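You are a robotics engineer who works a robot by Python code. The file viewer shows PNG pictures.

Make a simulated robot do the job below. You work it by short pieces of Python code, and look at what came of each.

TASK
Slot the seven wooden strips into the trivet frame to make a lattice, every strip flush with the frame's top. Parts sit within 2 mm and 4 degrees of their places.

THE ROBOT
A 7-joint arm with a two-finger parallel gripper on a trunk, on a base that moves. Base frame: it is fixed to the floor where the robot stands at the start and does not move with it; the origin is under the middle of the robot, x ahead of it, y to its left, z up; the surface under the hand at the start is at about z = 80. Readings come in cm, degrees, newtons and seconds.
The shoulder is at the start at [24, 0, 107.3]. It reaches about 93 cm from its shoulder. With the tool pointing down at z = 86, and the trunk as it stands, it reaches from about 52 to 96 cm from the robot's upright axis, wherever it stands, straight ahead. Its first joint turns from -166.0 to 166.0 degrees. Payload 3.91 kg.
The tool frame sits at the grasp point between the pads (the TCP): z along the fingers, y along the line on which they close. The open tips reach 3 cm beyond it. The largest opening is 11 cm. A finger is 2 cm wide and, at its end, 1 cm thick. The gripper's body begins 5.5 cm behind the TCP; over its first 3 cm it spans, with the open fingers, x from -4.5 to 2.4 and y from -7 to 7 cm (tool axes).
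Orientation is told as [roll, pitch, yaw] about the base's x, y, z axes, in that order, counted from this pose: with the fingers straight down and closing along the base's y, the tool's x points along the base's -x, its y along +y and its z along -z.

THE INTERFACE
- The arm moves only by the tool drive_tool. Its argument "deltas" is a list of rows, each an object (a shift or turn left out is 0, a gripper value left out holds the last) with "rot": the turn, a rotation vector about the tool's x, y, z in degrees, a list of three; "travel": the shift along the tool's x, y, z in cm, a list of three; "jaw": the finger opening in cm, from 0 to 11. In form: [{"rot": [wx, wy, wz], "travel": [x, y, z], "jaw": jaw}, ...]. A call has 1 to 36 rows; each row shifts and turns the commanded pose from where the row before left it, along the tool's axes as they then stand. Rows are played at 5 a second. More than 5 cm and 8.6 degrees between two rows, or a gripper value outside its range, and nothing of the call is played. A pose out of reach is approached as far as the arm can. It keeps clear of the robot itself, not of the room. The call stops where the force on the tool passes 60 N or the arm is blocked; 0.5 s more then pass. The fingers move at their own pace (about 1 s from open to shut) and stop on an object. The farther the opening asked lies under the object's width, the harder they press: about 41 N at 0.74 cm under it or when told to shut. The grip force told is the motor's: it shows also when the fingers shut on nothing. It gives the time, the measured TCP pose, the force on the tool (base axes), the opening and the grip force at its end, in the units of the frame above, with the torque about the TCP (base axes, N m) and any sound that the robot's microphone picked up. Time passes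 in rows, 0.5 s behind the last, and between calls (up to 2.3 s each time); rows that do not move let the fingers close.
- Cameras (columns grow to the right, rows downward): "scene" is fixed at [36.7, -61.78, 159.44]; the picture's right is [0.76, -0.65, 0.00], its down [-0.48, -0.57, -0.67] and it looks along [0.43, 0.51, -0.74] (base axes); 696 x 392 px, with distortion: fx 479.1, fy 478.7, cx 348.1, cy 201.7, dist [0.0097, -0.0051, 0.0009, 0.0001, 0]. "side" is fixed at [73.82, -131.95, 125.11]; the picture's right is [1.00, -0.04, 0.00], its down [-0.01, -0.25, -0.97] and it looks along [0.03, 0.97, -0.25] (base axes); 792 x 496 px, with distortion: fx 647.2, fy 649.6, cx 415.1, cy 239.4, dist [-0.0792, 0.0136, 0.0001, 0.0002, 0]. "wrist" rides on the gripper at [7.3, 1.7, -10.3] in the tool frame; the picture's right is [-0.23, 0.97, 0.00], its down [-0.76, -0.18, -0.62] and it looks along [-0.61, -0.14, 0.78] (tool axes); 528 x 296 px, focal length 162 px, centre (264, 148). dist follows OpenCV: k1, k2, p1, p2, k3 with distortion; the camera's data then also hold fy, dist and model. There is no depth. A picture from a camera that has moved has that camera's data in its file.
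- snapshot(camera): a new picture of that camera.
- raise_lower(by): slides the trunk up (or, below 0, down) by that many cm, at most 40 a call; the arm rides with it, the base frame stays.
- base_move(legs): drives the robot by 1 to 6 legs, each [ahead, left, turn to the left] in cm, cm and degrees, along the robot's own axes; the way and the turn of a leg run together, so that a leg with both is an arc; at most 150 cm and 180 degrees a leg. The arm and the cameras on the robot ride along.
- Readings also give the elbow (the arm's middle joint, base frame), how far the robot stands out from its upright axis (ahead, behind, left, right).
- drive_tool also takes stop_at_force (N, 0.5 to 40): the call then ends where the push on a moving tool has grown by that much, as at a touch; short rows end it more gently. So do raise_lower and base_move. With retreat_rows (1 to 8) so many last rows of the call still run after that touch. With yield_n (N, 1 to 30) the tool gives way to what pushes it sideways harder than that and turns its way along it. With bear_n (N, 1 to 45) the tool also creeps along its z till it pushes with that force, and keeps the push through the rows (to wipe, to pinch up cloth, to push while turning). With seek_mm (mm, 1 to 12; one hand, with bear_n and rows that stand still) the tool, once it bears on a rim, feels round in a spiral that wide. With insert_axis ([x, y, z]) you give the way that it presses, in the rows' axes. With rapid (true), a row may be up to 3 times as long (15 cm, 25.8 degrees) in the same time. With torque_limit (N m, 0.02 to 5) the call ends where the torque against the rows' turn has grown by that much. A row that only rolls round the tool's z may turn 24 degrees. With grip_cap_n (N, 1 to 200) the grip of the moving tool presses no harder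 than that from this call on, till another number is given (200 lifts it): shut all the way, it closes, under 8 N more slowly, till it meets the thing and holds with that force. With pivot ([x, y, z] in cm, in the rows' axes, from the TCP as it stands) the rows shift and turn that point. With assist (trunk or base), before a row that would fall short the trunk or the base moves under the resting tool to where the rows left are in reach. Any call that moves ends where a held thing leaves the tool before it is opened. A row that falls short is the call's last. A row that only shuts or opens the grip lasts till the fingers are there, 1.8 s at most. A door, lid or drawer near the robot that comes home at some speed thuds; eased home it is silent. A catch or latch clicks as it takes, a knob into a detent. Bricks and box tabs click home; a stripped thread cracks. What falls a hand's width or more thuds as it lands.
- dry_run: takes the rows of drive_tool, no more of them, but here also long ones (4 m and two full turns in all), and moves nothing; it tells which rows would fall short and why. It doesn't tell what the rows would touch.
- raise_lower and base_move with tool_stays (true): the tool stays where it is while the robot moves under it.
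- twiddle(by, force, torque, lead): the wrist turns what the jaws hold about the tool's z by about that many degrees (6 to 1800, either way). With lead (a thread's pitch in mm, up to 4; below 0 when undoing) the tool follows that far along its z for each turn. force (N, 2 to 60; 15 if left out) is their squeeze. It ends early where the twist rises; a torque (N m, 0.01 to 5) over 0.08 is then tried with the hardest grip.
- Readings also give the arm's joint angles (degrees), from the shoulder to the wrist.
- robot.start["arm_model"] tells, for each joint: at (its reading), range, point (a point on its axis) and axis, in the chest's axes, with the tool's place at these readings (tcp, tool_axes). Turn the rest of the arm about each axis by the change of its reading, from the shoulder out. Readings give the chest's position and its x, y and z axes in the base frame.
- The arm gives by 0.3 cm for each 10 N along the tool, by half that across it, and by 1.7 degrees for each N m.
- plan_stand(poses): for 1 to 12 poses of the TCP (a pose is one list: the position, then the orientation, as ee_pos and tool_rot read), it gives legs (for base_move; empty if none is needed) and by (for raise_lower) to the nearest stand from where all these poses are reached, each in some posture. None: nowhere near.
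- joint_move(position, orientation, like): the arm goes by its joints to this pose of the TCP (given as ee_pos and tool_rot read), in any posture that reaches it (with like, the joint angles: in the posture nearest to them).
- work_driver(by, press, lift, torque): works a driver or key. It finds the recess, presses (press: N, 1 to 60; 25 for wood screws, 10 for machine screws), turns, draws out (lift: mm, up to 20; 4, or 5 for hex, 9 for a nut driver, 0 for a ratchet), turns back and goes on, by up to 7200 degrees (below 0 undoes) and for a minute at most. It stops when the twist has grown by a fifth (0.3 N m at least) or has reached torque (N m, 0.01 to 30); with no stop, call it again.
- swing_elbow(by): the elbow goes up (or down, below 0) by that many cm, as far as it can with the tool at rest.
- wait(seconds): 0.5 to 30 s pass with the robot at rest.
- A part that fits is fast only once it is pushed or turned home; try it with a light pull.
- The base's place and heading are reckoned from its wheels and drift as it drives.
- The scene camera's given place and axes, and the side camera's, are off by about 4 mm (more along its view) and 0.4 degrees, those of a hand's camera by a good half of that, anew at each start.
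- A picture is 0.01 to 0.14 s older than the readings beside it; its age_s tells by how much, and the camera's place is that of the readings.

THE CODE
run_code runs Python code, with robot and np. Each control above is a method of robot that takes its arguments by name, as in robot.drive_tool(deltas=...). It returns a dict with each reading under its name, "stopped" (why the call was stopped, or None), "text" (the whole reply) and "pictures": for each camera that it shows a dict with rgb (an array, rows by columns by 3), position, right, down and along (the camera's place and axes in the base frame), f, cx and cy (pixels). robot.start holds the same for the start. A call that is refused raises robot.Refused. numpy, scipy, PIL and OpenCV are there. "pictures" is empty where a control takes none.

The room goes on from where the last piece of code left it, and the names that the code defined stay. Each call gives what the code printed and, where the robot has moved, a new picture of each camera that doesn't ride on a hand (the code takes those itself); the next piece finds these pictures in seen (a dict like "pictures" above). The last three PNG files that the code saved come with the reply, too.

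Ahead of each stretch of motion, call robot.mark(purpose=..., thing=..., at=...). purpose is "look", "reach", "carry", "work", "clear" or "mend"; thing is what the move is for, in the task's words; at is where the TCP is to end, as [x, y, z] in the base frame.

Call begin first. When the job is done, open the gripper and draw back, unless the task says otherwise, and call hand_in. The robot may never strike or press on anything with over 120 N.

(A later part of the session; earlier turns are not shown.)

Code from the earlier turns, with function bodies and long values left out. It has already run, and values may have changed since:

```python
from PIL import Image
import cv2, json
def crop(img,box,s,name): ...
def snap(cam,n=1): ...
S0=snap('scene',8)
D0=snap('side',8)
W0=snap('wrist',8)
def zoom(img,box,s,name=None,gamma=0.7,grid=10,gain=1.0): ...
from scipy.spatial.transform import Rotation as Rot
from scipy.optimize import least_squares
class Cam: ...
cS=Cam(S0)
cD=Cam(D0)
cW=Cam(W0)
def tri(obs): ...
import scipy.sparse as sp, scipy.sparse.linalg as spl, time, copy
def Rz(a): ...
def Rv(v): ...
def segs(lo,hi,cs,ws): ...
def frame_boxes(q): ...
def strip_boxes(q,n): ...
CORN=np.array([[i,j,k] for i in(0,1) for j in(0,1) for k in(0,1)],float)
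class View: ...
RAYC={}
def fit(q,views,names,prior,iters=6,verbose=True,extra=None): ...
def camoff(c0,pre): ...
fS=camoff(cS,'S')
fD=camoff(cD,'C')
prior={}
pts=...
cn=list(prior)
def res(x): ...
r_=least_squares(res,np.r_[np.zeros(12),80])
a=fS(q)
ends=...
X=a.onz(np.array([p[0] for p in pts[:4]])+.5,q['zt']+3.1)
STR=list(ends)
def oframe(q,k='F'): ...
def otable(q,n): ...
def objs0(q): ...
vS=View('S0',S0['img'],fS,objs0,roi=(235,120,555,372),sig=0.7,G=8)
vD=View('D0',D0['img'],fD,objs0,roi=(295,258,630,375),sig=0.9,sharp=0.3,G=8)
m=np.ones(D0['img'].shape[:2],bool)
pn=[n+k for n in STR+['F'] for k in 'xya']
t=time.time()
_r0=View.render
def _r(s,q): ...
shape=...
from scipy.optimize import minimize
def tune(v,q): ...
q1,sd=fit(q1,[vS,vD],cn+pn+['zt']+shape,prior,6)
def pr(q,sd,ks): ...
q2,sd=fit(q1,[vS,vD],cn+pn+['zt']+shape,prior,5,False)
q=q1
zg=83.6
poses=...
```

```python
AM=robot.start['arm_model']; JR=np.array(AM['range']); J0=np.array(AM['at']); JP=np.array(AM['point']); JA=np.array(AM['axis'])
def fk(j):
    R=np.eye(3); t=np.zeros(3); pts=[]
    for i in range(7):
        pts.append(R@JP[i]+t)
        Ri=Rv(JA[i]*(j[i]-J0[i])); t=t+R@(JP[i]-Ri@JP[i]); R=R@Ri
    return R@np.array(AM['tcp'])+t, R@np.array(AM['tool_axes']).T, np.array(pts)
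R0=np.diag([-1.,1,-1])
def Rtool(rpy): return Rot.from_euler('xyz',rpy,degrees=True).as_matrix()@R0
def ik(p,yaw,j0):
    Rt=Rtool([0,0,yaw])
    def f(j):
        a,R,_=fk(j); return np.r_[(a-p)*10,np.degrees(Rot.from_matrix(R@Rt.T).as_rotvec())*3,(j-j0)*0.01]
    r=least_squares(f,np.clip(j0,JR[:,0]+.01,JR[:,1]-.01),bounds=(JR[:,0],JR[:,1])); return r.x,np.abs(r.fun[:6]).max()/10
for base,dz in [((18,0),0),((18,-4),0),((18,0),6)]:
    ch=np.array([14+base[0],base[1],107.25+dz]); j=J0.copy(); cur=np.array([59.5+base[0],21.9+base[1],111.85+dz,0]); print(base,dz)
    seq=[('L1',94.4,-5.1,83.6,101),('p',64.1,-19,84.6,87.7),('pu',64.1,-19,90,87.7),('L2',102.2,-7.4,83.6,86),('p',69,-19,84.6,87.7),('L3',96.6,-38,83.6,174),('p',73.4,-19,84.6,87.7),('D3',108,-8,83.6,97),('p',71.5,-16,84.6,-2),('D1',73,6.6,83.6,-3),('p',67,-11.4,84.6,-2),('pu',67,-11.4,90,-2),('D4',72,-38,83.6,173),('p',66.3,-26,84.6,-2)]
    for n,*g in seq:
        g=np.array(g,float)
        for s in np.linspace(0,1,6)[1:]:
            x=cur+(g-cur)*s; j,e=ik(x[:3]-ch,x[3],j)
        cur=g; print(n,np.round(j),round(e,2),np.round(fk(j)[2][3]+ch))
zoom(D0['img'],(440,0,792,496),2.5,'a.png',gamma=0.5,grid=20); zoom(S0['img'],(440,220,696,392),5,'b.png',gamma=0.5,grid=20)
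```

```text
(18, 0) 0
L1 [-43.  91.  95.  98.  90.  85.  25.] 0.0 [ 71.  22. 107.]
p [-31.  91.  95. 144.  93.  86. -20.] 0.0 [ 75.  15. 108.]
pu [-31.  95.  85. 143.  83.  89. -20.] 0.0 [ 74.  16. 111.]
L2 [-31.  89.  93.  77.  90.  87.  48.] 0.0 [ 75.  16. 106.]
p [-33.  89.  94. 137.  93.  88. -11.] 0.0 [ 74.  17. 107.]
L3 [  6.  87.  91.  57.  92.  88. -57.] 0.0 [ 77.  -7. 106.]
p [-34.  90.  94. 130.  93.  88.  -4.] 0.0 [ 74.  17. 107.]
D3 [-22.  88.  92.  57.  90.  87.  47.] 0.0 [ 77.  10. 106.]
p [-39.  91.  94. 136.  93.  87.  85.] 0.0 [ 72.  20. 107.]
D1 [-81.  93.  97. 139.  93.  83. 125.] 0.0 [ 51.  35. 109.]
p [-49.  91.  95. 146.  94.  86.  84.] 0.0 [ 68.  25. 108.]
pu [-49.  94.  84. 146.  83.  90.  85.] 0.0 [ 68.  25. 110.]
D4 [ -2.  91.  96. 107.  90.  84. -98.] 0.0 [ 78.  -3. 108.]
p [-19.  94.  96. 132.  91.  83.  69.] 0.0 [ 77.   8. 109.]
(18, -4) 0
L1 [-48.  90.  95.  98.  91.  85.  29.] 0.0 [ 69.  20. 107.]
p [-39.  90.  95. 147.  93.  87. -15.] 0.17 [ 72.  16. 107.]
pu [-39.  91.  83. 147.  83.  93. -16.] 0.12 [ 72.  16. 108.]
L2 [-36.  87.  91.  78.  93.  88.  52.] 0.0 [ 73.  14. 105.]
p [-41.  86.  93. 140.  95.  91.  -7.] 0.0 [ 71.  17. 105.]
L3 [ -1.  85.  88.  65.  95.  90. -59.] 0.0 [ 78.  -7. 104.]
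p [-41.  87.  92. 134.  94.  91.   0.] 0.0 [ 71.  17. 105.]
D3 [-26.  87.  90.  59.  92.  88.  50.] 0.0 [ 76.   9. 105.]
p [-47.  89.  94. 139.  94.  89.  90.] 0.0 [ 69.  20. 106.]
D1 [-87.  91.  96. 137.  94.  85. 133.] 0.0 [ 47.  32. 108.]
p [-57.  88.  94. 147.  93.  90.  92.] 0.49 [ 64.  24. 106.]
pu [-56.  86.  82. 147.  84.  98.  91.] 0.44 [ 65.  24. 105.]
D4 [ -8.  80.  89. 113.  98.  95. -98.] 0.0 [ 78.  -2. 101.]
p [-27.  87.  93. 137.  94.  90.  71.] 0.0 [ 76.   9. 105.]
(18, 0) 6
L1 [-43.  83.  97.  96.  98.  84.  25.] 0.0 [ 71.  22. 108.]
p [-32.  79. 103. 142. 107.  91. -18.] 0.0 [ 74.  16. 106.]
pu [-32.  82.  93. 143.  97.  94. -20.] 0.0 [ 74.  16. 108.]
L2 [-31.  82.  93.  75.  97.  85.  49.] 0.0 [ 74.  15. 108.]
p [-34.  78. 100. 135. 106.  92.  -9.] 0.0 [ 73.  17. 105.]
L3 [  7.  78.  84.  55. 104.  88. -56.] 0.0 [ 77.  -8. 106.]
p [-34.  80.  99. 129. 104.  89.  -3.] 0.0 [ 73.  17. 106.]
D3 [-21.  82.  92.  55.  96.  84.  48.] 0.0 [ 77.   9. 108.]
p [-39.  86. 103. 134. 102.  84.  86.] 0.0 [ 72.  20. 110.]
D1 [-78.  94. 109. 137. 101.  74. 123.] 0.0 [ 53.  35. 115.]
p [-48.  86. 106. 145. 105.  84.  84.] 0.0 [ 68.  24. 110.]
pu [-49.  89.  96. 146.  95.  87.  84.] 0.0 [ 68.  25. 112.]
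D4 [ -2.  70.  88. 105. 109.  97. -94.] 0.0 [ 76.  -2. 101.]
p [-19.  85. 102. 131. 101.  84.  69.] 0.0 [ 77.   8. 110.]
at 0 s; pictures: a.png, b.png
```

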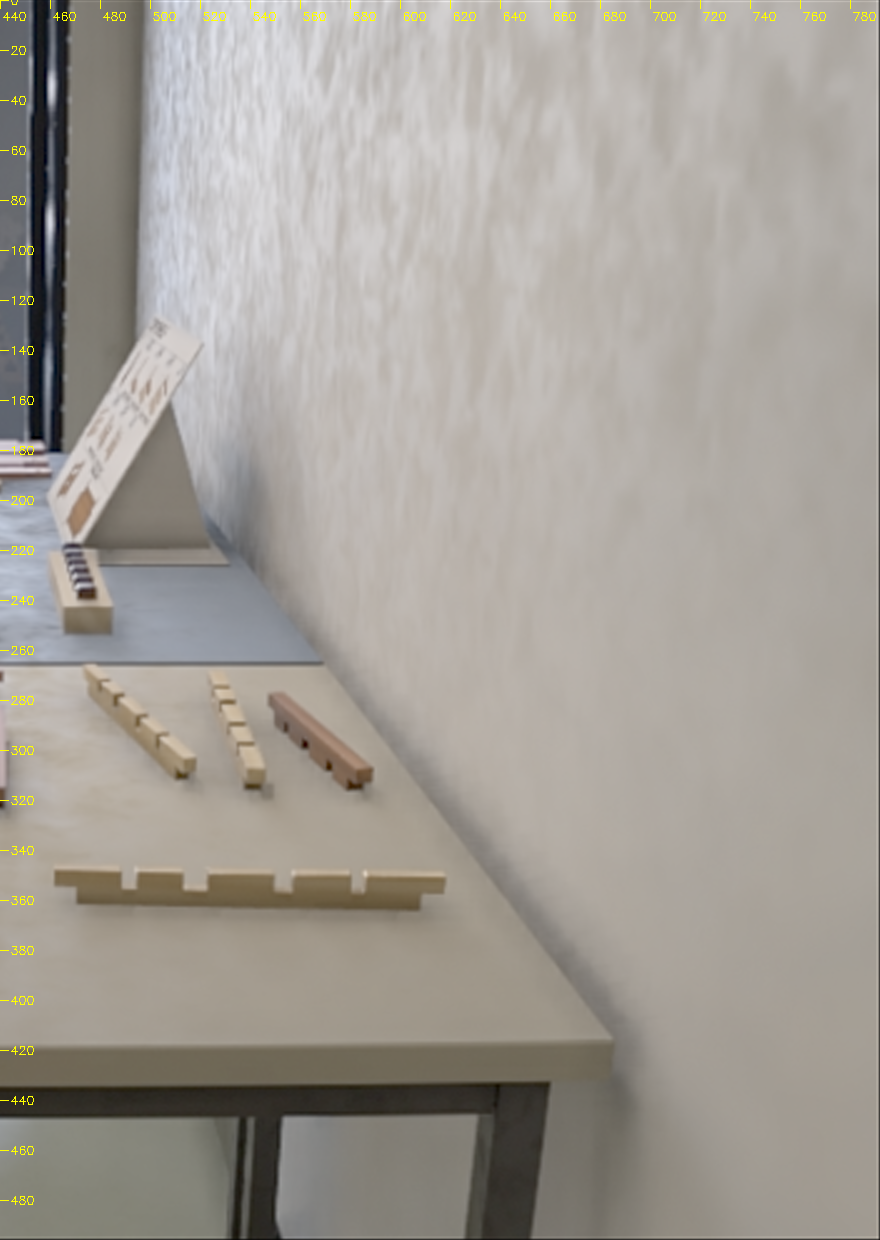

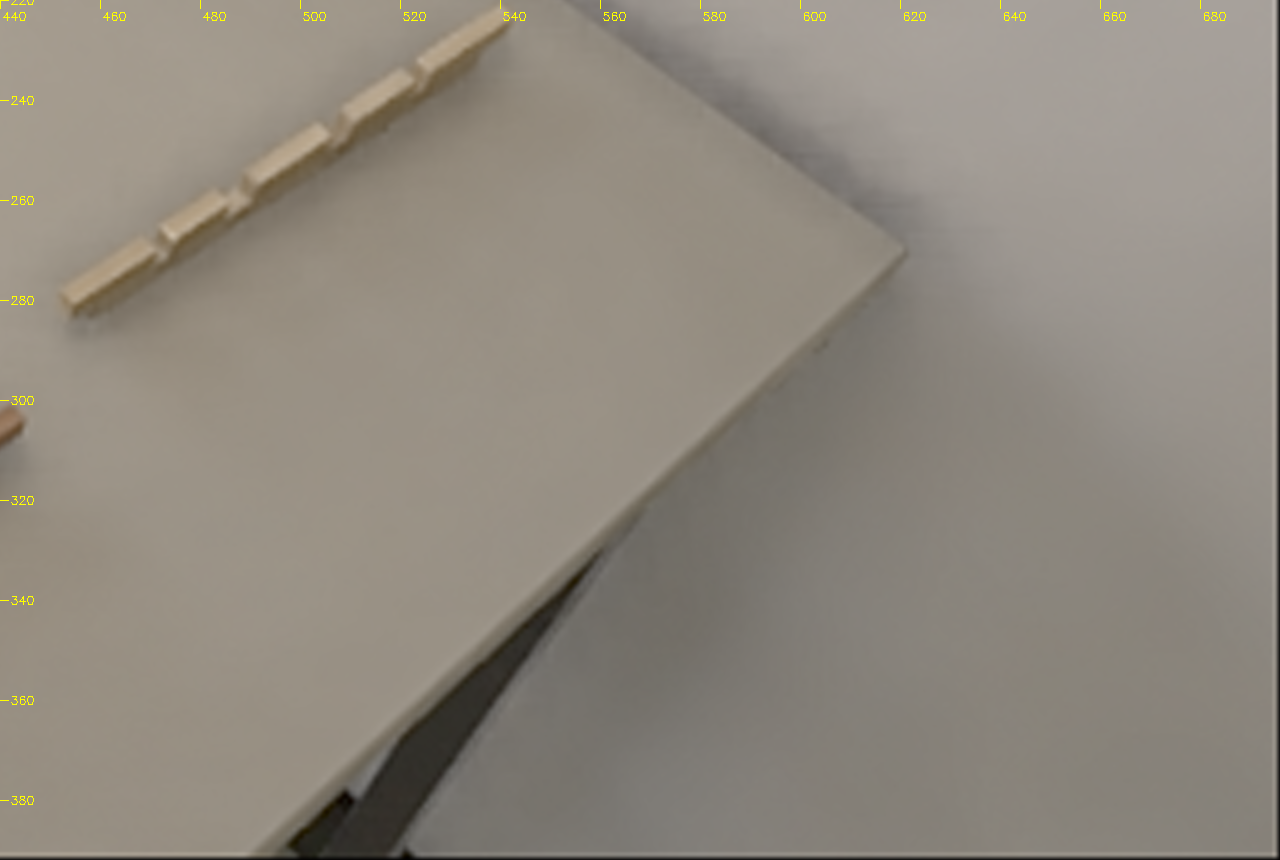

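```python
print('wall at floor',fD(q).onz(np.array([[525,447],[533,466.]]),0))
LOG=[]
def rep(r,tag=''):
    global last
    last=r; LOG.append((tag,{k:v for k,v in r.items() if k!='pictures'}))
    print(tag,'t',r['t'],r['ee_pos'],r['tool_rot'],'F',r['force'],'M',r['moment'],'w',r['width'],r['gripper_force'],'stop',r['stopped'])
    ex=[l for l in r['text'].split('\n') if l.split(':')[0] not in('t','ee_pos','tool_rot','force','moment','width','gripper_force','elbow','trunk travel left (down, up)','robot x, y, heading','stands out','chest position','chest axes')]
    print('   ',ex); return r
robot.mark(purpose='reach',thing='medium light wooden strip',at=[94.4,-5.1,83.8])
r=rep(robot.base_move(legs=[[16,0,0]])); print(r['text'])
W1=snap('wrist',8); W1['r']=r; S1=snap('scene',3); D1_=snap('side',3); r1=r
print({a:b for a,b in W1.items() if a not in('rgb','img','r')})
zoom(W1['img'],(0,0,528,296),2.5,'a.png',grid=0)
print(robot.dry_run(deltas=[dict(rot=[0,0,-100],travel=[-19,-27,20])])['text'])
```

```text
wall at floor [[118.146  63.094   0.   ]
 [118.579  51.775   0.   ]]
 t 1.7 [75.34, 21.83, 111.89] [0.0, 0.0, -0.1] F [-0.5, -0.6, 0.4] M [0.04, -0.03, -0.03] w 10.99 0.1 stop None
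    ['joint angles: [-85.7, 101.6, 59.7, 106.7, 68.4, 114.5, 151.1]']
t: 1.7
ee_pos: [75.34, 21.83, 111.89]
tool_rot: [0.0, 0.0, -0.1]
force: [-0.5, -0.6, 0.4]
moment: [0.04, -0.03, -0.03]
width: 10.99
gripper_force: 0.1
joint angles: [-85.7, 101.6, 59.7, 106.7, 68.4, 114.5, 151.1]
elbow: [45.25, 34.77, 116.2]
trunk travel left (down, up): [-58.8, 9.5]
robot x, y, heading: [15.54, -0.26, 0.4]
stands out: [64.5, 34.0, 41.4, 34.0]
chest position: [29.78, 0.02, 107.31]
chest axes: [[1.0, -0.0007, -0.0005], [0.0007, 1.0, 0.0], [0.0005, 0.0, 1.0]]
{'position': array([ 68.08,  23.72, 122.19]), 'right': array([0.228, 0.974, 0.001]), 'down': array([ 0.761, -0.179,  0.624]), 'along': array([ 0.608, -0.142, -0.781]), 'f': 161.7, 'cx': 264.0, 'cy': 148.0, 'age_s': 0.033, 'sd': np.float64(4.45735242439877)}
every row is in reach
at 2 s; pictures: scene, side, a.png
```

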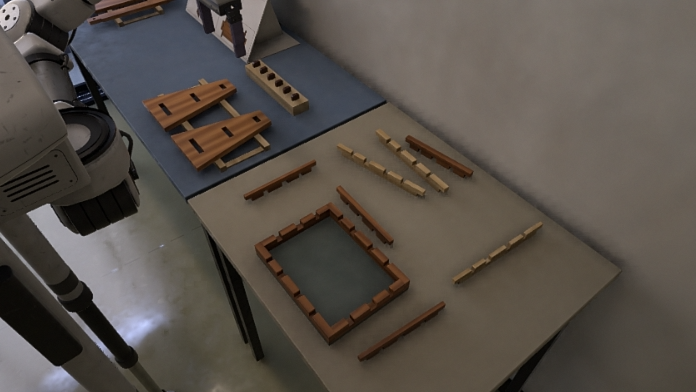

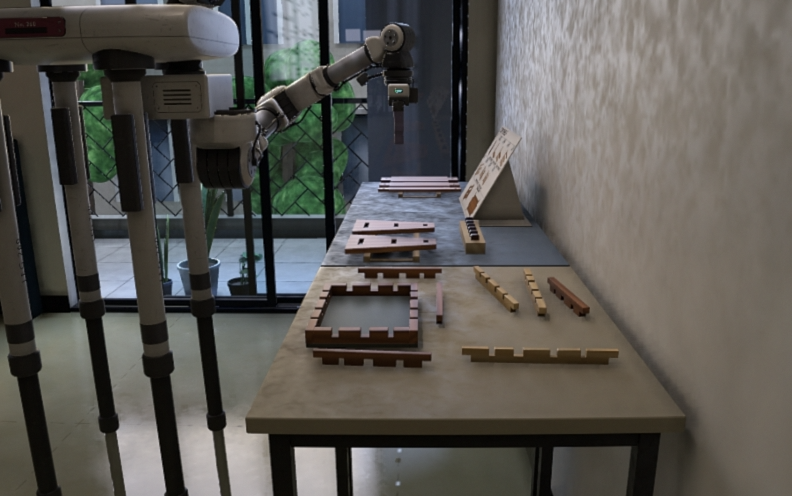

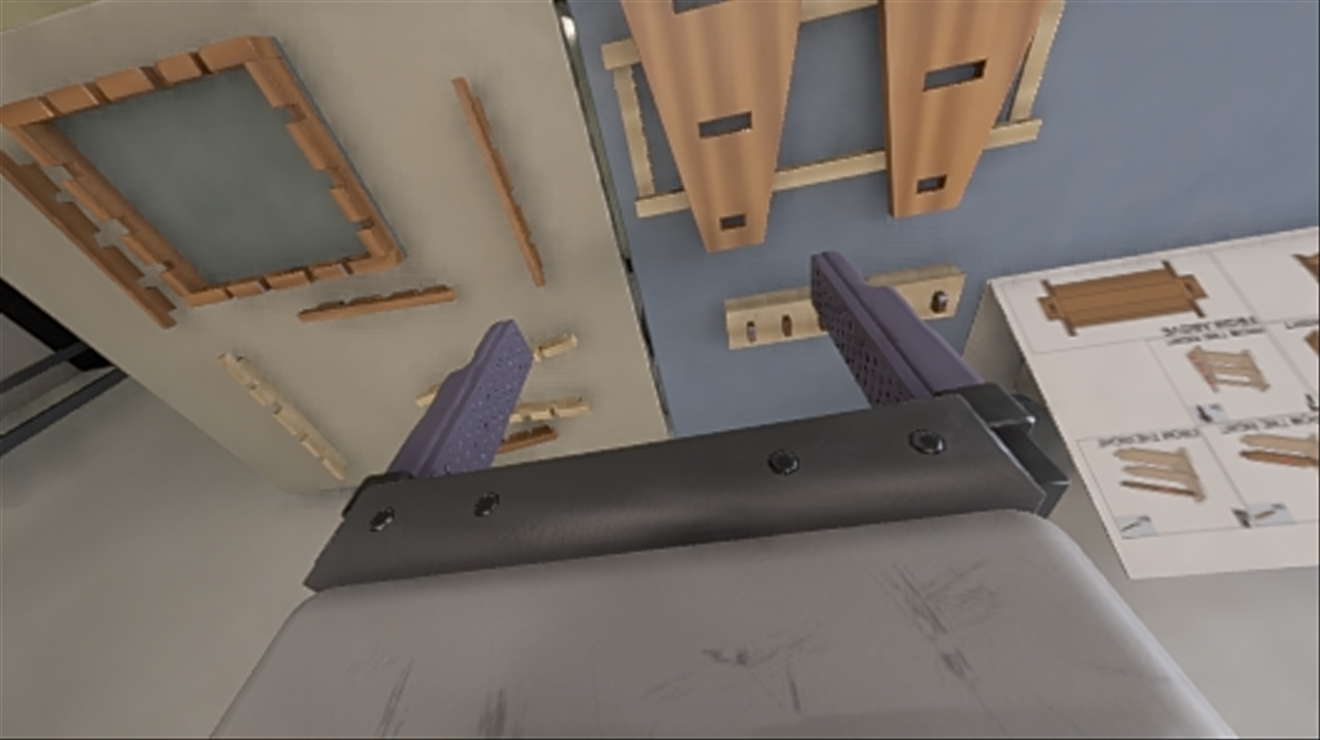

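```python
from scipy.interpolate import PchipInterpolator
def meas(r=None):
    r=r or last; return np.r_[r['ee_pos'],r['tool_rot']].astype(float)
CMD=meas()
def rows_from(poses,jaws=None):
    rows=[]
    for i in range(1,len(poses)):
        a,b=poses[i-1],poses[i]; Ra,Rb=Rtool(a[3:]),Rtool(b[3:])
        d=dict(travel=[round(float(x),4) for x in Ra.T@(b[:3]-a[:3])],rot=[round(float(x),4) for x in np.degrees(Rot.from_matrix(Ra.T@Rb).as_rotvec())])
        if jaws is not None and jaws[i] is not None: d['jaw']=float(jaws[i])
        rows.append(d)
    return rows
def path(way,v=3.6,w=7.5,blend=3.0,nmin=2,ramp=2.0):
    way=[np.array(x,float) for x in way]; pts=[way[0]]
    for i in range(1,len(way)-1):
        a,b,c=way[i-1:i+2]; la=np.linalg.norm((b-a)[:3]); lc=np.linalg.norm((c-b)[:3])
        p0=b+(a-b)*min(blend/la,0.5); p2=b+(c-b)*min(blend/lc,0.5)
        for t in np.linspace(0,1,12): pts.append((1-t)**2*p0+2*t*(1-t)*b+t*t*p2)
    pts.append(way[-1]); pts=np.array(pts); d=np.diff(pts,axis=0)
    s=np.r_[0,np.cumsum(np.maximum(np.linalg.norm(d[:,:3],axis=1)/v,np.linalg.norm(d[:,3:],axis=1)/w)+1e-9)]
    n=max(nmin,int(np.ceil(s[-1]+ramp))); k=np.arange(n)+.5; vel=np.minimum(1,np.minimum(k,n-k)/max(ramp,1e-3)); u=np.r_[0,np.cumsum(vel)]/vel.sum()*s[-1]
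    return np.stack([np.interp(u,s,pts[:,i]) for i in range(6)],1)
def go(way,jaw=None,jaw_at=1,tag='',dry=False,hold=0,v=3.6,w=7.5,blend=3.0,nmin=2,ramp=2.0,**kw):
    global CMD
    P_=path([CMD]+list(way),v,w,blend,nmin,ramp)
    if hold: P_=np.r_[P_,[P_[-1]]*hold]
    J=[None]*len(P_)
    if jaw is not None: J[min(jaw_at,len(P_)-1)]=jaw
    rows=rows_from(P_,J)
    if dry: print(len(rows),robot.dry_run(deltas=rows)['text']); return
    r=robot.drive_tool(deltas=rows,**kw); CMD=P_[-1].copy(); rep(r,tag); e=meas()-CMD; e[5]=(e[5]+180)%360-180; print('    meas-cmd',e); return r
OBS={}
def look(tag):
    o=dict(W=snap('wrist',8),S=snap('scene',2),D=snap('side',2),m=meas(),cmd=CMD.copy(),w=last['width'],j=last['joint angles']); OBS[tag]=o; return o
OBS['o1']=dict(W=W1,S=S1,D=D1_,m=meas(),cmd=CMD.copy(),w=10.99,j=last['joint angles'])
def gpose(n,s,z,flip=0):
    a=q[n+'a']; return np.array([q[n+'x']+s*np.cos(np.radians(a)),q[n+'y']+s*np.sin(np.radians(a)),z,0,0,a+flip])
g=gpose('L1',0.4,90.5)
go([g],dry=True)
robot.mark(purpose='reach',thing='medium light wooden strip',at=[float(g[0]),float(g[1]),83.8])
go([g],jaw=4.0,tag='overL1'); o=look('o2')
zoom(o['W']['img'],(0,0,528,296),2.5,'a.png',grid=20)
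```

```text
16 every row is in reach
overL1 t 5.3 [94.5, -4.73, 90.43] [-0.1, 0.1, 100.9] F [0.2, 0.4, 0.7] M [0.01, -0.01, -0.01] w 4.03 0.0 stop None
    ['joint angles: [-41.0, 104.0, 98.0, 92.7, 76.3, 81.4, 29.4]', "joints allow a turn about the tool's z of: [140.0, -210.0]"]
    meas-cmd [ 0.166 -0.018 -0.07  -0.1    0.1    0.107]
at 5 s; pictures: scene, side, a.png
```

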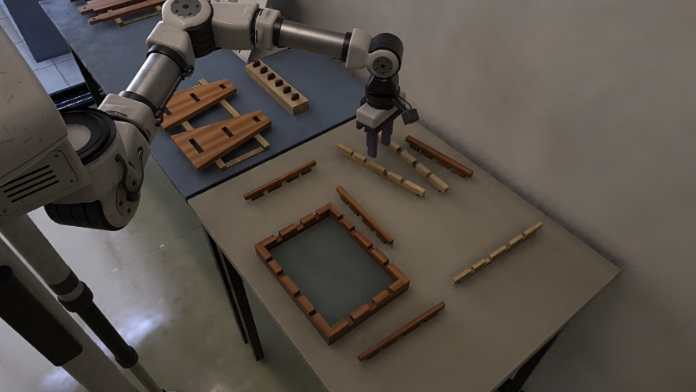

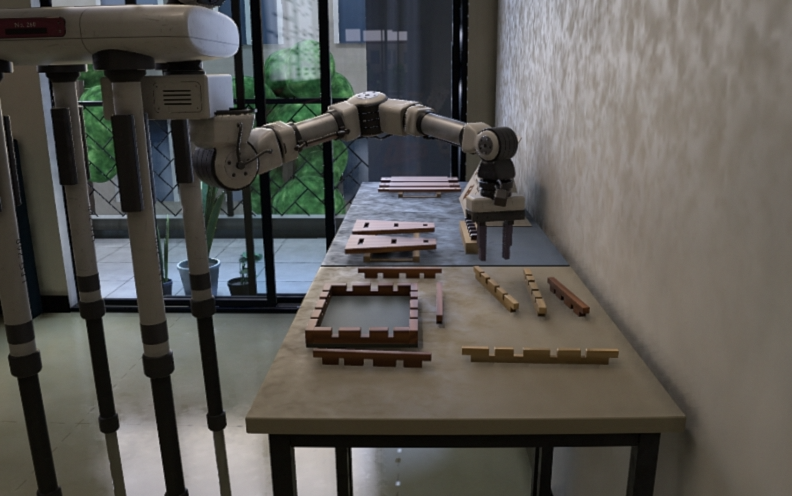

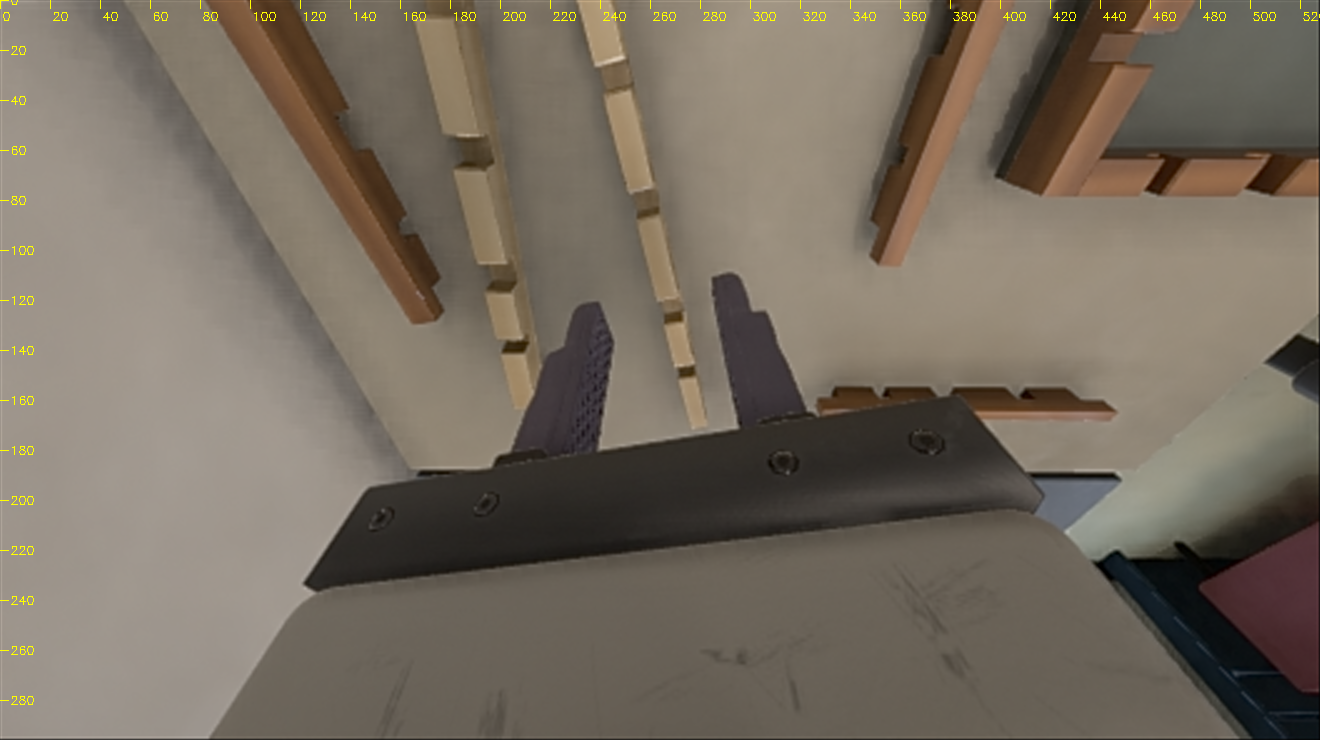

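```python
def mount_nom():
    ps=[];Rs=[]
    for o in list(OBS.values())+[dict(W=W0,m=meas(robot.start))]:
        c=Cam(o['W']); Rt=Rtool(o['m'][3:]); ps.append(Rt.T@(c.p-o['m'][:3])); Rs.append(c.R@Rt)
    Rm=Rot.from_matrix(np.array(Rs)).mean()
    return np.array(ps),Rm.as_matrix(),np.degrees((Rm.inv()*Rot.from_matrix(np.array(Rs))).as_rotvec())
ps,RM,dr=mount_nom(); print(ps,RM,dr); PM=np.array([7.3,1.72,-10.32])
for k in'xyz':
    q['W'+k]=0;q['Wr'+k]=0; prior['W'+k]=(0,0.25); prior['Wr'+k]=(0,0.25)
wn=['W'+k for k in('x','y','z','rx','ry','rz')]
K6=('x','y','z','rx','ry','rz')
def tool_est(o):
    c=Cam(o['W']); R2=c.R.T@RM; p2=c.p-R2@PM; R1=Rtool(o['m'][3:])
    return Rot.from_matrix(np.array([R1,R2])).mean().as_matrix(),(p2+o['m'][:3])/2
def toolq(q,tag):
    o=OBS[tag]
    if 'Rt' not in o: o['Rt'],o['pt']=tool_est(o)
    return Rv([q[tag+'r'+k] for k in'xyz'])@o['Rt'],o['pt']+np.array([q[tag+k] for k in'xyz'])
def rpy(R): 
    e=Rot.from_matrix(R@R0.T).as_euler('xyz',degrees=True); return e
def addobs(tag):
    for k in K6: q[tag+k]=0.; prior[tag+k]=(0,0.08 if k[0]=='r' else 0.05)
    return [tag+k for k in K6]
def wcam(tag):
    def f(q):
        R,p=toolq(q,tag); c=copy.copy(cW); c.p=p+R@(PM+np.array([q['W'+k] for k in'xyz'])); c.R=RM@Rv([q['Wr'+k] for k in'xyz']).T@R.T; return c
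    return f
def finger_pts(w):
    o=[]
    for sg in(1,-1):
        for b in[(-1,0,0.3,1,1.0,3),(-1,0,-4.5,1,1.7,0.7),(-1.3,0,-6,1.3,2.0,-4)]:
            b=np.array(b,float); X=b[:3]+CORN*(b[3:]-b[:3]); X[:,1]=sg*(X[:,1]+w/2); o.append(X)
    return o
def wmask(tag,dil=3):
    m=np.zeros((296,528),np.uint8); c=wcam(tag)(q); R,p=toolq(q,tag)
    cv2.fillPoly(m,[np.array([[82,296],[120,234],[135,200],[147,188],[160,192],[384,157],[400,152],[428,192],[420,208],[498,296]])],1)
    for X in finger_pts(OBS[tag]['w']): cv2.fillConvexPoly(m,cv2.convexHull(np.round(c.proj(X@R.T+p)-.5).astype(np.int32)),1)
    return cv2.dilate(m,np.ones((2*dil+1,)*2,np.uint8))==0
def wview(tag,objf,**k): return View('W'+tag,OBS[tag]['W']['img'],wcam(tag),objf,S=3,sig=WS[0],sharp=WS[1],G=10,mask=wmask(tag),**k)
WS=[0.55,0.2]
for v in(vS,vD): v.gam=1.0
on=addobs('o1')+addobs('o2')
v1=wview('o1',objs0); v2=wview('o2',objs0)
v2.overlay(q,'a.png',S=3)
def coarse(v,s=2.0):
    c=copy.copy(v); c.img=cv2.GaussianBlur(v.img,(0,0),s); c.sig=np.hypot(v.sig,s); c.sharp=0; c.band=int(3*s+1); c.G=24
    if v.mask is not None: c.mask=cv2.erode(v.mask.astype(np.uint8),np.ones((int(2*s)*2+1,)*2,np.uint8))>0
    return c
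qq,sd=fit(q,[vS,vD,coarse(v1),coarse(v2)],cn+pn+['zt']+wn+on+shape,prior,4)
qq,sd=fit(qq,[vS,vD,v1,v2],cn+pn+['zt']+wn+on+shape,prior,5)
tune(v2,qq); WS=[v2.sig,v2.sharp]; v1.sig,v1.sharp=WS
qq,sd=fit(qq,[vS,vD,v1,v2],cn+pn+['zt']+wn+on+shape,prior,3)
for ks in(shape,cn+['zt'],pn,wn,on): pr(qq,sd,ks)
v2.overlay(qq,'b.png',S=3); v2.show('c.png',2,box=(0,0,528,190))
```

```text
[[  7.263   1.877 -10.3  ]
 [  7.191   1.709 -10.35 ]
 [  7.43    1.76  -10.5  ]] [[-0.227  0.974  0.001]
 [-0.761 -0.177 -0.624]
 [-0.607 -0.142  0.782]] [[ 0.075  0.041  0.004]
 [-0.017 -0.055 -0.088]
 [-0.059  0.014  0.083]]
0 [np.float64(2.71), np.float64(3.26), np.float64(3.23), np.float64(4.78)] D3x 0.286
1 [np.float64(2.71), np.float64(3.28), np.float64(2.59), np.float64(3.68)] Wx 0.196
2 [np.float64(2.72), np.float64(3.29), np.float64(2.2), np.float64(2.55)] Cz 0.214
3 [np.float64(2.72), np.float64(3.33), np.float64(1.93), np.float64(2.18)] Wy 0.112
0 [np.float64(2.73), np.float64(3.35), np.float64(4.3), np.float64(3.85)] Wry 0.253
1 [np.float64(2.71), np.float64(3.32), np.float64(3.69), np.float64(3.09)] Wry 0.085
2 [np.float64(2.71), np.float64(3.32), np.float64(3.62), np.float64(3.03)] Wry 0.017
3 [np.float64(2.71), np.float64(3.31), np.float64(3.61), np.float64(3.02)] D2a 0.007
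4 [np.float64(2.71), np.float64(3.3), np.float64(3.61), np.float64(3.02)] D2a 0.006
Wo2 [0.48  0.383] 0.37497645809019 2.887064461528068
0 [np.float64(2.71), np.float64(3.31), np.float64(3.57), np.float64(2.89)] Cz 0.012
1 [np.float64(2.71), np.float64(3.31), np.float64(3.57), np.float64(2.88)] D1a 0.007
2 [np.float64(2.71), np.float64(3.31), np.float64(3.57), np.float64(2.87)] D3a 0.006
A=18.766(0.038)  B=24.798(0.051)  r=1.382(0.004)  hf=2.290(0.010)  nf=1.215(0.006)  hb=1.017(0.010)  h=2.332(0.006)  ns=1.201(0.006)  e=1.439(0.008)  LA=18.733(0.039)  LB=24.782(0.053)  dwL=0.071(0.010)  dwD=0.001(0.011)  a0=-4.412(0.010)  a1=0.591(0.005)  a2=4.895(0.011)  wa0=1.247(0.011)  wa1=1.533(0.009)  wa2=0.936(0.008)  b0=7.642(0.016)  b1=3.449(0.009)  b2=-2.149(0.007)  b3=-6.835(0.015)  wb0=0.841(0.008)  wb1=1.406(0.013)  wb2=1.095(0.012)  wb3=0.805(0.011)  tL1=1.110(0.005)  tL2=1.391(0.007)  tL3=0.831(0.012)  tD1=0.805(0.013)  tD2=1.075(0.007)  tD3=1.387(0.006)  tD4=0.811(0.012)
Sx=0.228(0.146)  Srx=-0.249(0.022)  Sy=-0.091(0.143)  Sry=0.059(0.060)  Sz=0.249(0.246)  Srz=0.268(0.064)  Cx=-0.147(0.215)  Crx=-0.052(0.010)  Cy=0.197(0.173)  Cry=0.001(0.081)  Cz=0.002(0.302)  Crz=-0.119(0.023)  zt=80.032(0.182)
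L1x=94.670(0.052)  L1y=-4.984(0.061)  L1a=100.741(0.087)  L2x=102.488(0.057)  L2y=-7.306(0.065)  L2a=85.676(0.091)  L3x=96.873(0.086)  L3y=-37.924(0.115)  L3a=174.459(0.090)  D1x=75.194(0.061)  D1y=6.754(0.056)  D1a=-2.677(0.094)  D2x=82.657(0.062)  D2y=-13.100(0.074)  D2a=85.670(0.089)  D3x=108.484(0.064)  D3y=-10.743(0.072)  D3a=97.025(0.094)  D4x=70.164(0.096)  D4y=-37.761(0.121)  D4a=173.409(0.094)  Fx=68.740(0.081)  Fy=-19.070(0.090)  Fa=-2.305(0.084)
Wx=0.311(0.073)  Wy=0.136(0.062)  Wz=-0.136(0.173)  Wrx=0.142(0.058)  Wry=0.105(0.059)  Wrz=0.141(0.097)
o1x=-0.006(0.050)  o1y=0.008(0.050)  o1z=-0.010(0.042)  o1rx=-0.048(0.057)  o1ry=0.048(0.059)  o1rz=-0.026(0.057)  o2x=0.004(0.049)  o2y=-0.005(0.049)  o2z=0.015(0.042)  o2rx=0.035(0.059)  o2ry=0.039(0.057)  o2rz=0.011(0.057)
at 5 s; pictures: a.png, b.png, c.png
```

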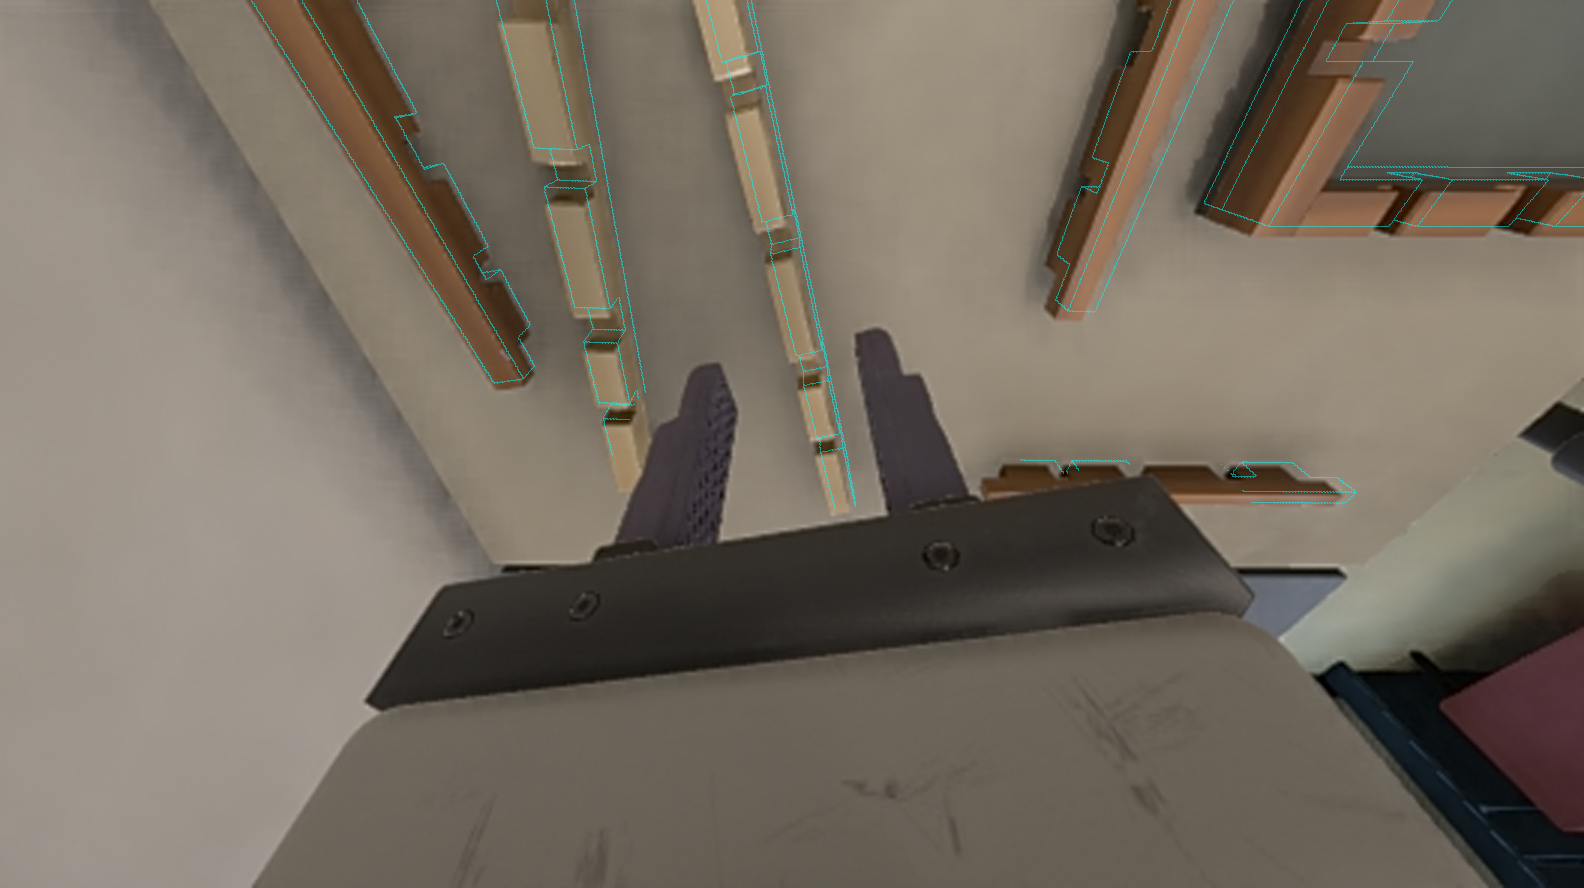

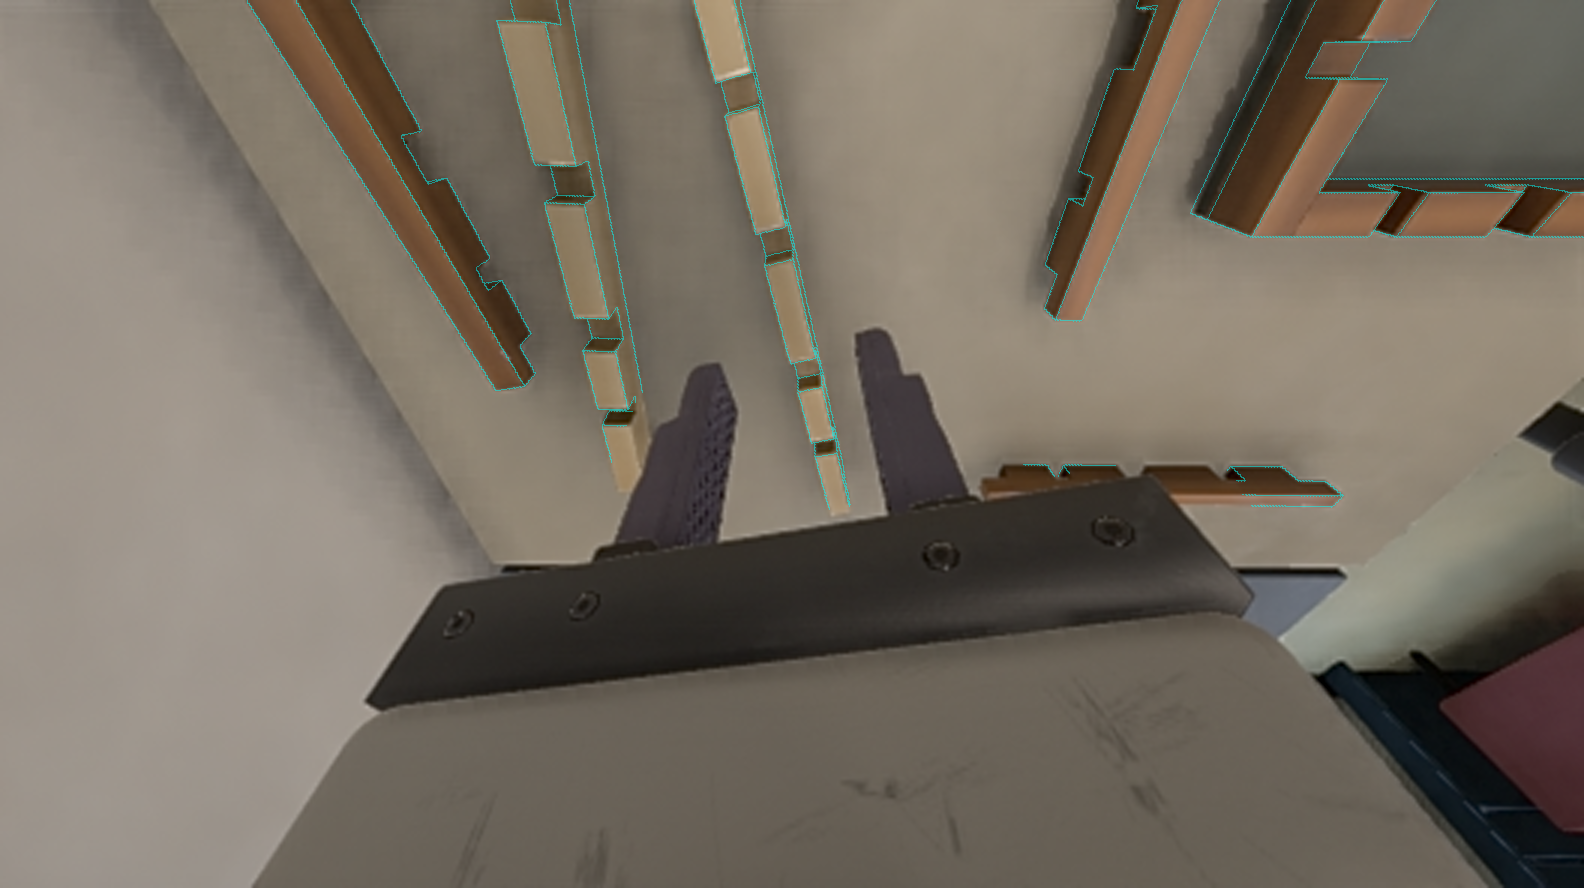

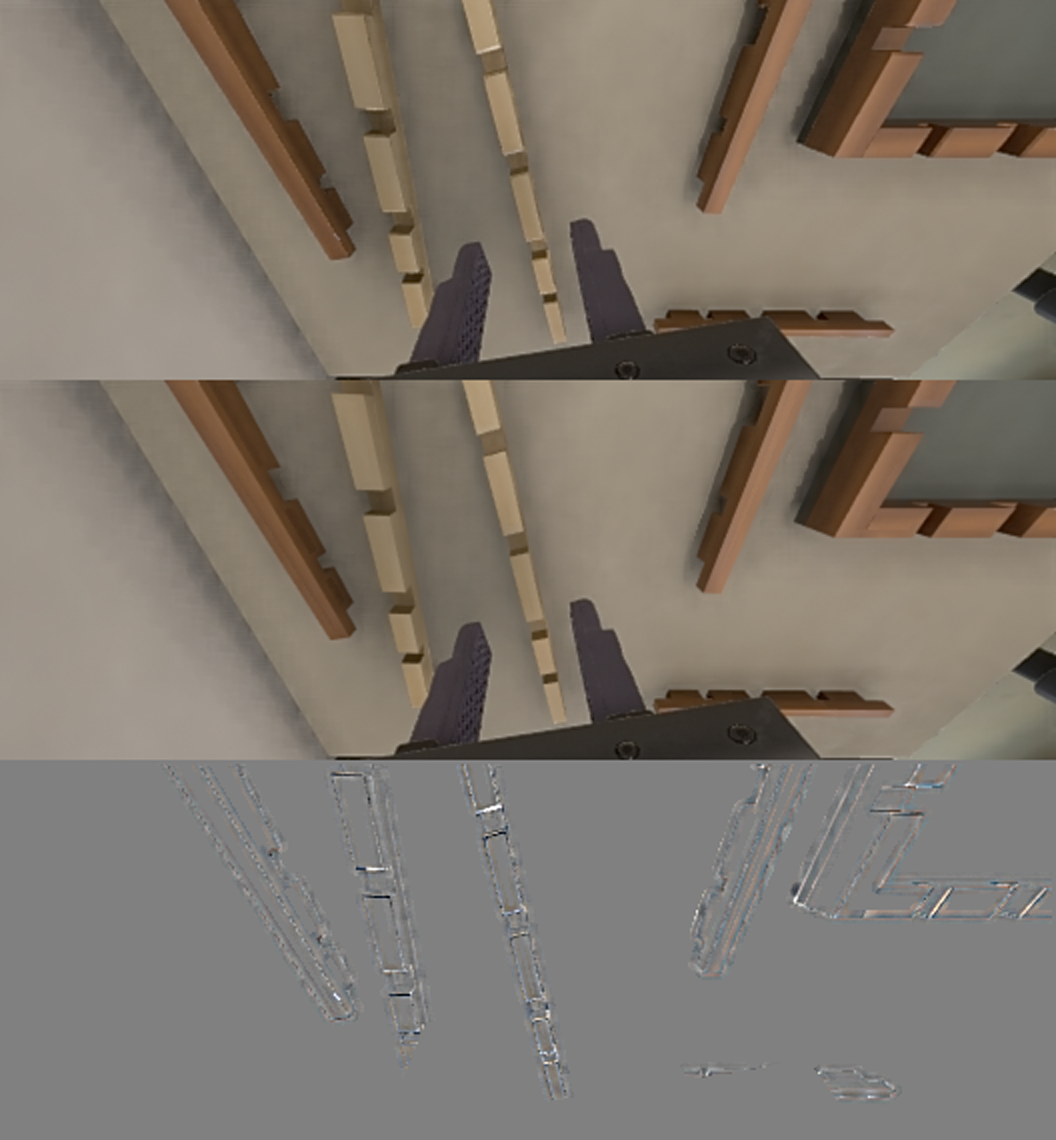

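```python
q=qq
CH=dict(F=0.1,L=0.1,D=0.1,k=1.0,E=0.0)
def frame_boxes(q):
    A,B,r,h=q['A']/2,q['B']/2,q['r'],q['hf']; n=q['nf']; o=[]; c=CH['F']
    sg=segs(-A+r,A-r,[q[f'a{i}'] for i in range(3)],[q[f'wa{i}'] for i in range(3)])
    for i,(a,b,k) in enumerate(sg):
        ch=(0,c*(k==0)*(i>0),c*(k==0)*(i<len(sg)-1),1)
        o.append((a,-B,-h,b,-B+r,-n*k,k)+ch); o.append((a,B-r,-h,b,B,-n*k,k)+ch)
    sg=segs(-B,B,[q[f'b{i}'] for i in range(4)],[q[f'wb{i}'] for i in range(4)])
    for i,(a,b,k) in enumerate(sg):
        ch=(1,c*(k==0)*(i>0),c*(k==0)*(i<len(sg)-1),1)
        o.append((-A,a,-h,-A+r,b,-n*k,k)+ch); o.append((A-r,a,-h,A,b,-n*k,k)+ch)
    o.append((-A,-B,-h-q['hb'],A,B,-h,2,0,0,0,1))
    return np.array(o)
def strip_boxes(q,n):
    t=q['t'+n]/2; h=q['h']; o=[]; e=q['e']; c=CH[n[0]]
    if n[0]=='L':
        B=q['LB']/2; sg=segs(-B+e,B-e,[q[f'b{i}'] for i in range(4)],[q[f'wb{i}']+q['dwL'] for i in range(4)])
        for i,(a,b,k) in enumerate(sg): o.append((a,-t,-h,b,t,-q['ns']*k,k,0,c*(k==0)*(i>0),c*(k==0)*(i<len(sg)-1),1))
    else:
        B=q['LA']/2; sg=segs(-B+e,B-e,[q[f'a{i}'] for i in range(3)],[q[f'wa{i}']+q['dwD'] for i in range(3)])
        for i,(a,b,k) in enumerate(sg): o.append((a,-t,-h+q['ns']*k,b,t,0,0,0,c*(k==0),c*(k==0),-1))
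    o.append((-B,-t,-h+q['ns'],-B+e,t,0,0,0,0,0,1)); o.append((B-e,-t,-h+q['ns'],B,t,0,0,0,0,0,1))
    return np.array(o)
def render(s,q):
    cam=s.camf(q); objs=s.objf(q); x0,y0,x1,y1=s.roi; S=s.S; W=(x1-x0)*S; H=(y1-y0)*S
    key=(s.roi,S,cam.fx)
    if key not in RAYC:
        u,v=np.meshgrid(x0+(np.arange(W)+.5)/S,y0+(np.arange(H)+.5)/S)
        u=u+(((np.arange(H)%S)+.5)/S-.5)[:,None]/S; v=v-(((np.arange(W)%S)+.5)/S-.5)[None,:]/S
        K=np.array([[cam.fx,0,cam.cx],[0,cam.fy,cam.cy],[0,0,1]])
        RAYC[key]=cv2.undistortPoints(np.stack([u,v],-1).reshape(-1,1,2),K,cam.d).reshape(H,W,2).astype(np.float32)
    n=RAYC[key]
    dep=np.full((H,W),1e6,np.float32); lab=np.zeros((H,W),np.int16); bid=np.full((H,W),-1,np.int16); k=0
    for oi,(nm,R,t,bx) in enumerate(objs):
        o=(R.T@(cam.p-t)); M=(R.T@cam.R.T).astype(np.float32)
        for b in bx:
            k+=1
            X=(b[:3]+CORN*(b[3:6]-b[:3]))@R.T+t
            if ((X-cam.p)@cam.R.T)[:,2].min()<0.5: continue
            uv=(cam.proj(X)-[x0,y0])*S
            a0,b0=np.maximum(np.floor(uv.min(0))-1,0).astype(int); a1,b1=np.minimum(np.ceil(uv.max(0))+1,[W,H]).astype(int)
            if a1<=a0 or b1<=b0: continue
            nn=n[b0:b1,a0:a1]; tn=None; ds=[]
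            for ax in range(3):
                d=M[ax,0]*nn[...,0]+M[ax,1]*nn[...,1]+M[ax,2]; d[d==0]=1e-9; ds.append(d)
                t1=np.float32(b[ax]-o[ax])/d; t2=np.float32(b[3+ax]-o[ax])/d
                lo=np.minimum(t1,t2); hi=np.maximum(t1,t2); f=(2*ax+(d<0)).astype(np.int16)
                if tn is None: tn,tf,fc=lo,hi,f
                else: fc=np.where(lo>tn,f,fc); tn=np.maximum(tn,lo); tf=np.minimum(tf,hi)
            ax=int(b[7]); sz=b[10]
            for side,c in((0,b[8]),(1,b[9])):
                if c<=0: continue
                sx=2*side-1; kk=CH['k']
                off=sx*(b[3*side+ax]-o[ax])+sz*((b[5] if sz>0 else b[2])-o[2])/kk-c
                d=np.float32(sx)*ds[ax]+np.float32(sz/kk)*ds[2]; d[d==0]=1e-9; tt=np.float32(off)/d
                en=(d<0)&(tt>tn); fc=np.where(en,np.int16(6+2*ax+side),fc); tn=np.where(en,tt,tn); tf=np.where(d>0,np.minimum(tf,tt),tf)
            hit=(tn<=tf)&(tn<dep[b0:b1,a0:a1]); f=fc[hit]; cl=int(b[6])
            dep[b0:b1,a0:a1][hit]=tn[hit]; lab[b0:b1,a0:a1][hit]=1+oi*40+f+(np.where(f==5,10,0) if cl==1 else cl*10); bid[b0:b1,a0:a1][hit]=k-1
    return cam,objs,n,dep,lab,bid
View.render=render
allv=[vS,vD,v1,v2]; alln=cn+pn+['zt']+wn+on+shape
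for c,k in((0.0,1),(0.08,1),(0.14,1),(0.1,2)):
    CH.update(F=c,L=c,D=c,k=k); qq,sd=fit(q,allv,alln,prior,3,False); print(c,k,[round(v.cost,4) for v in allv]); pr(qq,{},[s for s in shape if s[0] in'wdeh'])
CH.update(F=.1,L=.1,D=.1,k=1)
def ofing(q,tag):
    R,p=toolq(q,tag); w=OBS[tag]['w']/2+q.get('fw',0)
    return [('f',R,p,np.array([(-1,w,0.3,1,w+1,3,0,0,0,0,1),(-1,w,-4.5,1,w+1.6,0.3,0,0,0,0,1)])),('g',R,p,np.array([(-1,-w-1,0.3,1,-w,3,0,0,0,0,1),(-1,-w-1.6,-4.5,1,-w,0.3,0,0,0,0,1)]))]
View('x',OBS['o2']['W']['img'],wcam('o2'),lambda q:ofing(q,'o2')).overlay(q,'a.png',box=(160,0,340,190),S=6)
View('x',OBS['o2']['D']['img'],fD,lambda q:ofing(q,'o2')).overlay(q,'b.png',box=(450,120,550,275),S=7)
View('x',OBS['o2']['S']['img'],fS,lambda q:ofing(q,'o2')).overlay(q,'c.png',box=(345,80,425,170),S=10)
```

```text
0.0 1 [np.float64(0.344), np.float64(0.4408), np.float64(0.4992), np.float64(0.3724)]
hf=2.290(0.000)  hb=1.017(0.000)  h=2.332(0.000)  e=1.440(0.000)  dwL=0.073(0.000)  dwD=-0.000(0.000)  wa0=1.246(0.000)  wa1=1.532(0.000)  wa2=0.938(0.000)  wb0=0.836(0.000)  wb1=1.404(0.000)  wb2=1.094(0.000)  wb3=0.803(0.000)
0.08 1 [np.float64(0.3351), np.float64(0.441), np.float64(0.4892), np.float64(0.346)]
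hf=2.301(0.000)  hb=1.017(0.000)  h=2.337(0.000)  e=1.434(0.000)  dwL=0.066(0.000)  dwD=0.013(0.000)  wa0=1.216(0.000)  wa1=1.500(0.000)  wa2=0.892(0.000)  wb0=0.822(0.000)  wb1=1.403(0.000)  wb2=1.100(0.000)  wb3=0.793(0.000)
0.14 1 [np.float64(0.3383), np.float64(0.4495), np.float64(0.4938), np.float64(0.3541)]
hf=2.285(0.000)  hb=1.036(0.000)  h=2.340(0.000)  e=1.432(0.000)  dwL=0.085(0.000)  dwD=-0.056(0.000)  wa0=1.237(0.000)  wa1=1.566(0.000)  wa2=0.917(0.000)  wb0=0.813(0.000)  wb1=1.363(0.000)  wb2=1.064(0.000)  wb3=0.771(0.000)
0.1 2 [np.float64(0.3415), np.float64(0.4443), np.float64(0.496), np.float64(0.3536)]
hf=2.295(0.000)  hb=1.023(0.000)  h=2.338(0.000)  e=1.431(0.000)  dwL=0.065(0.000)  dwD=-0.032(0.000)  wa0=1.222(0.000)  wa1=1.516(0.000)  wa2=0.906(0.000)  wb0=0.821(0.000)  wb1=1.339(0.000)  wb2=1.078(0.000)  wb3=0.784(0.000)
at 5 s; pictures: a.png, b.png, c.png
```

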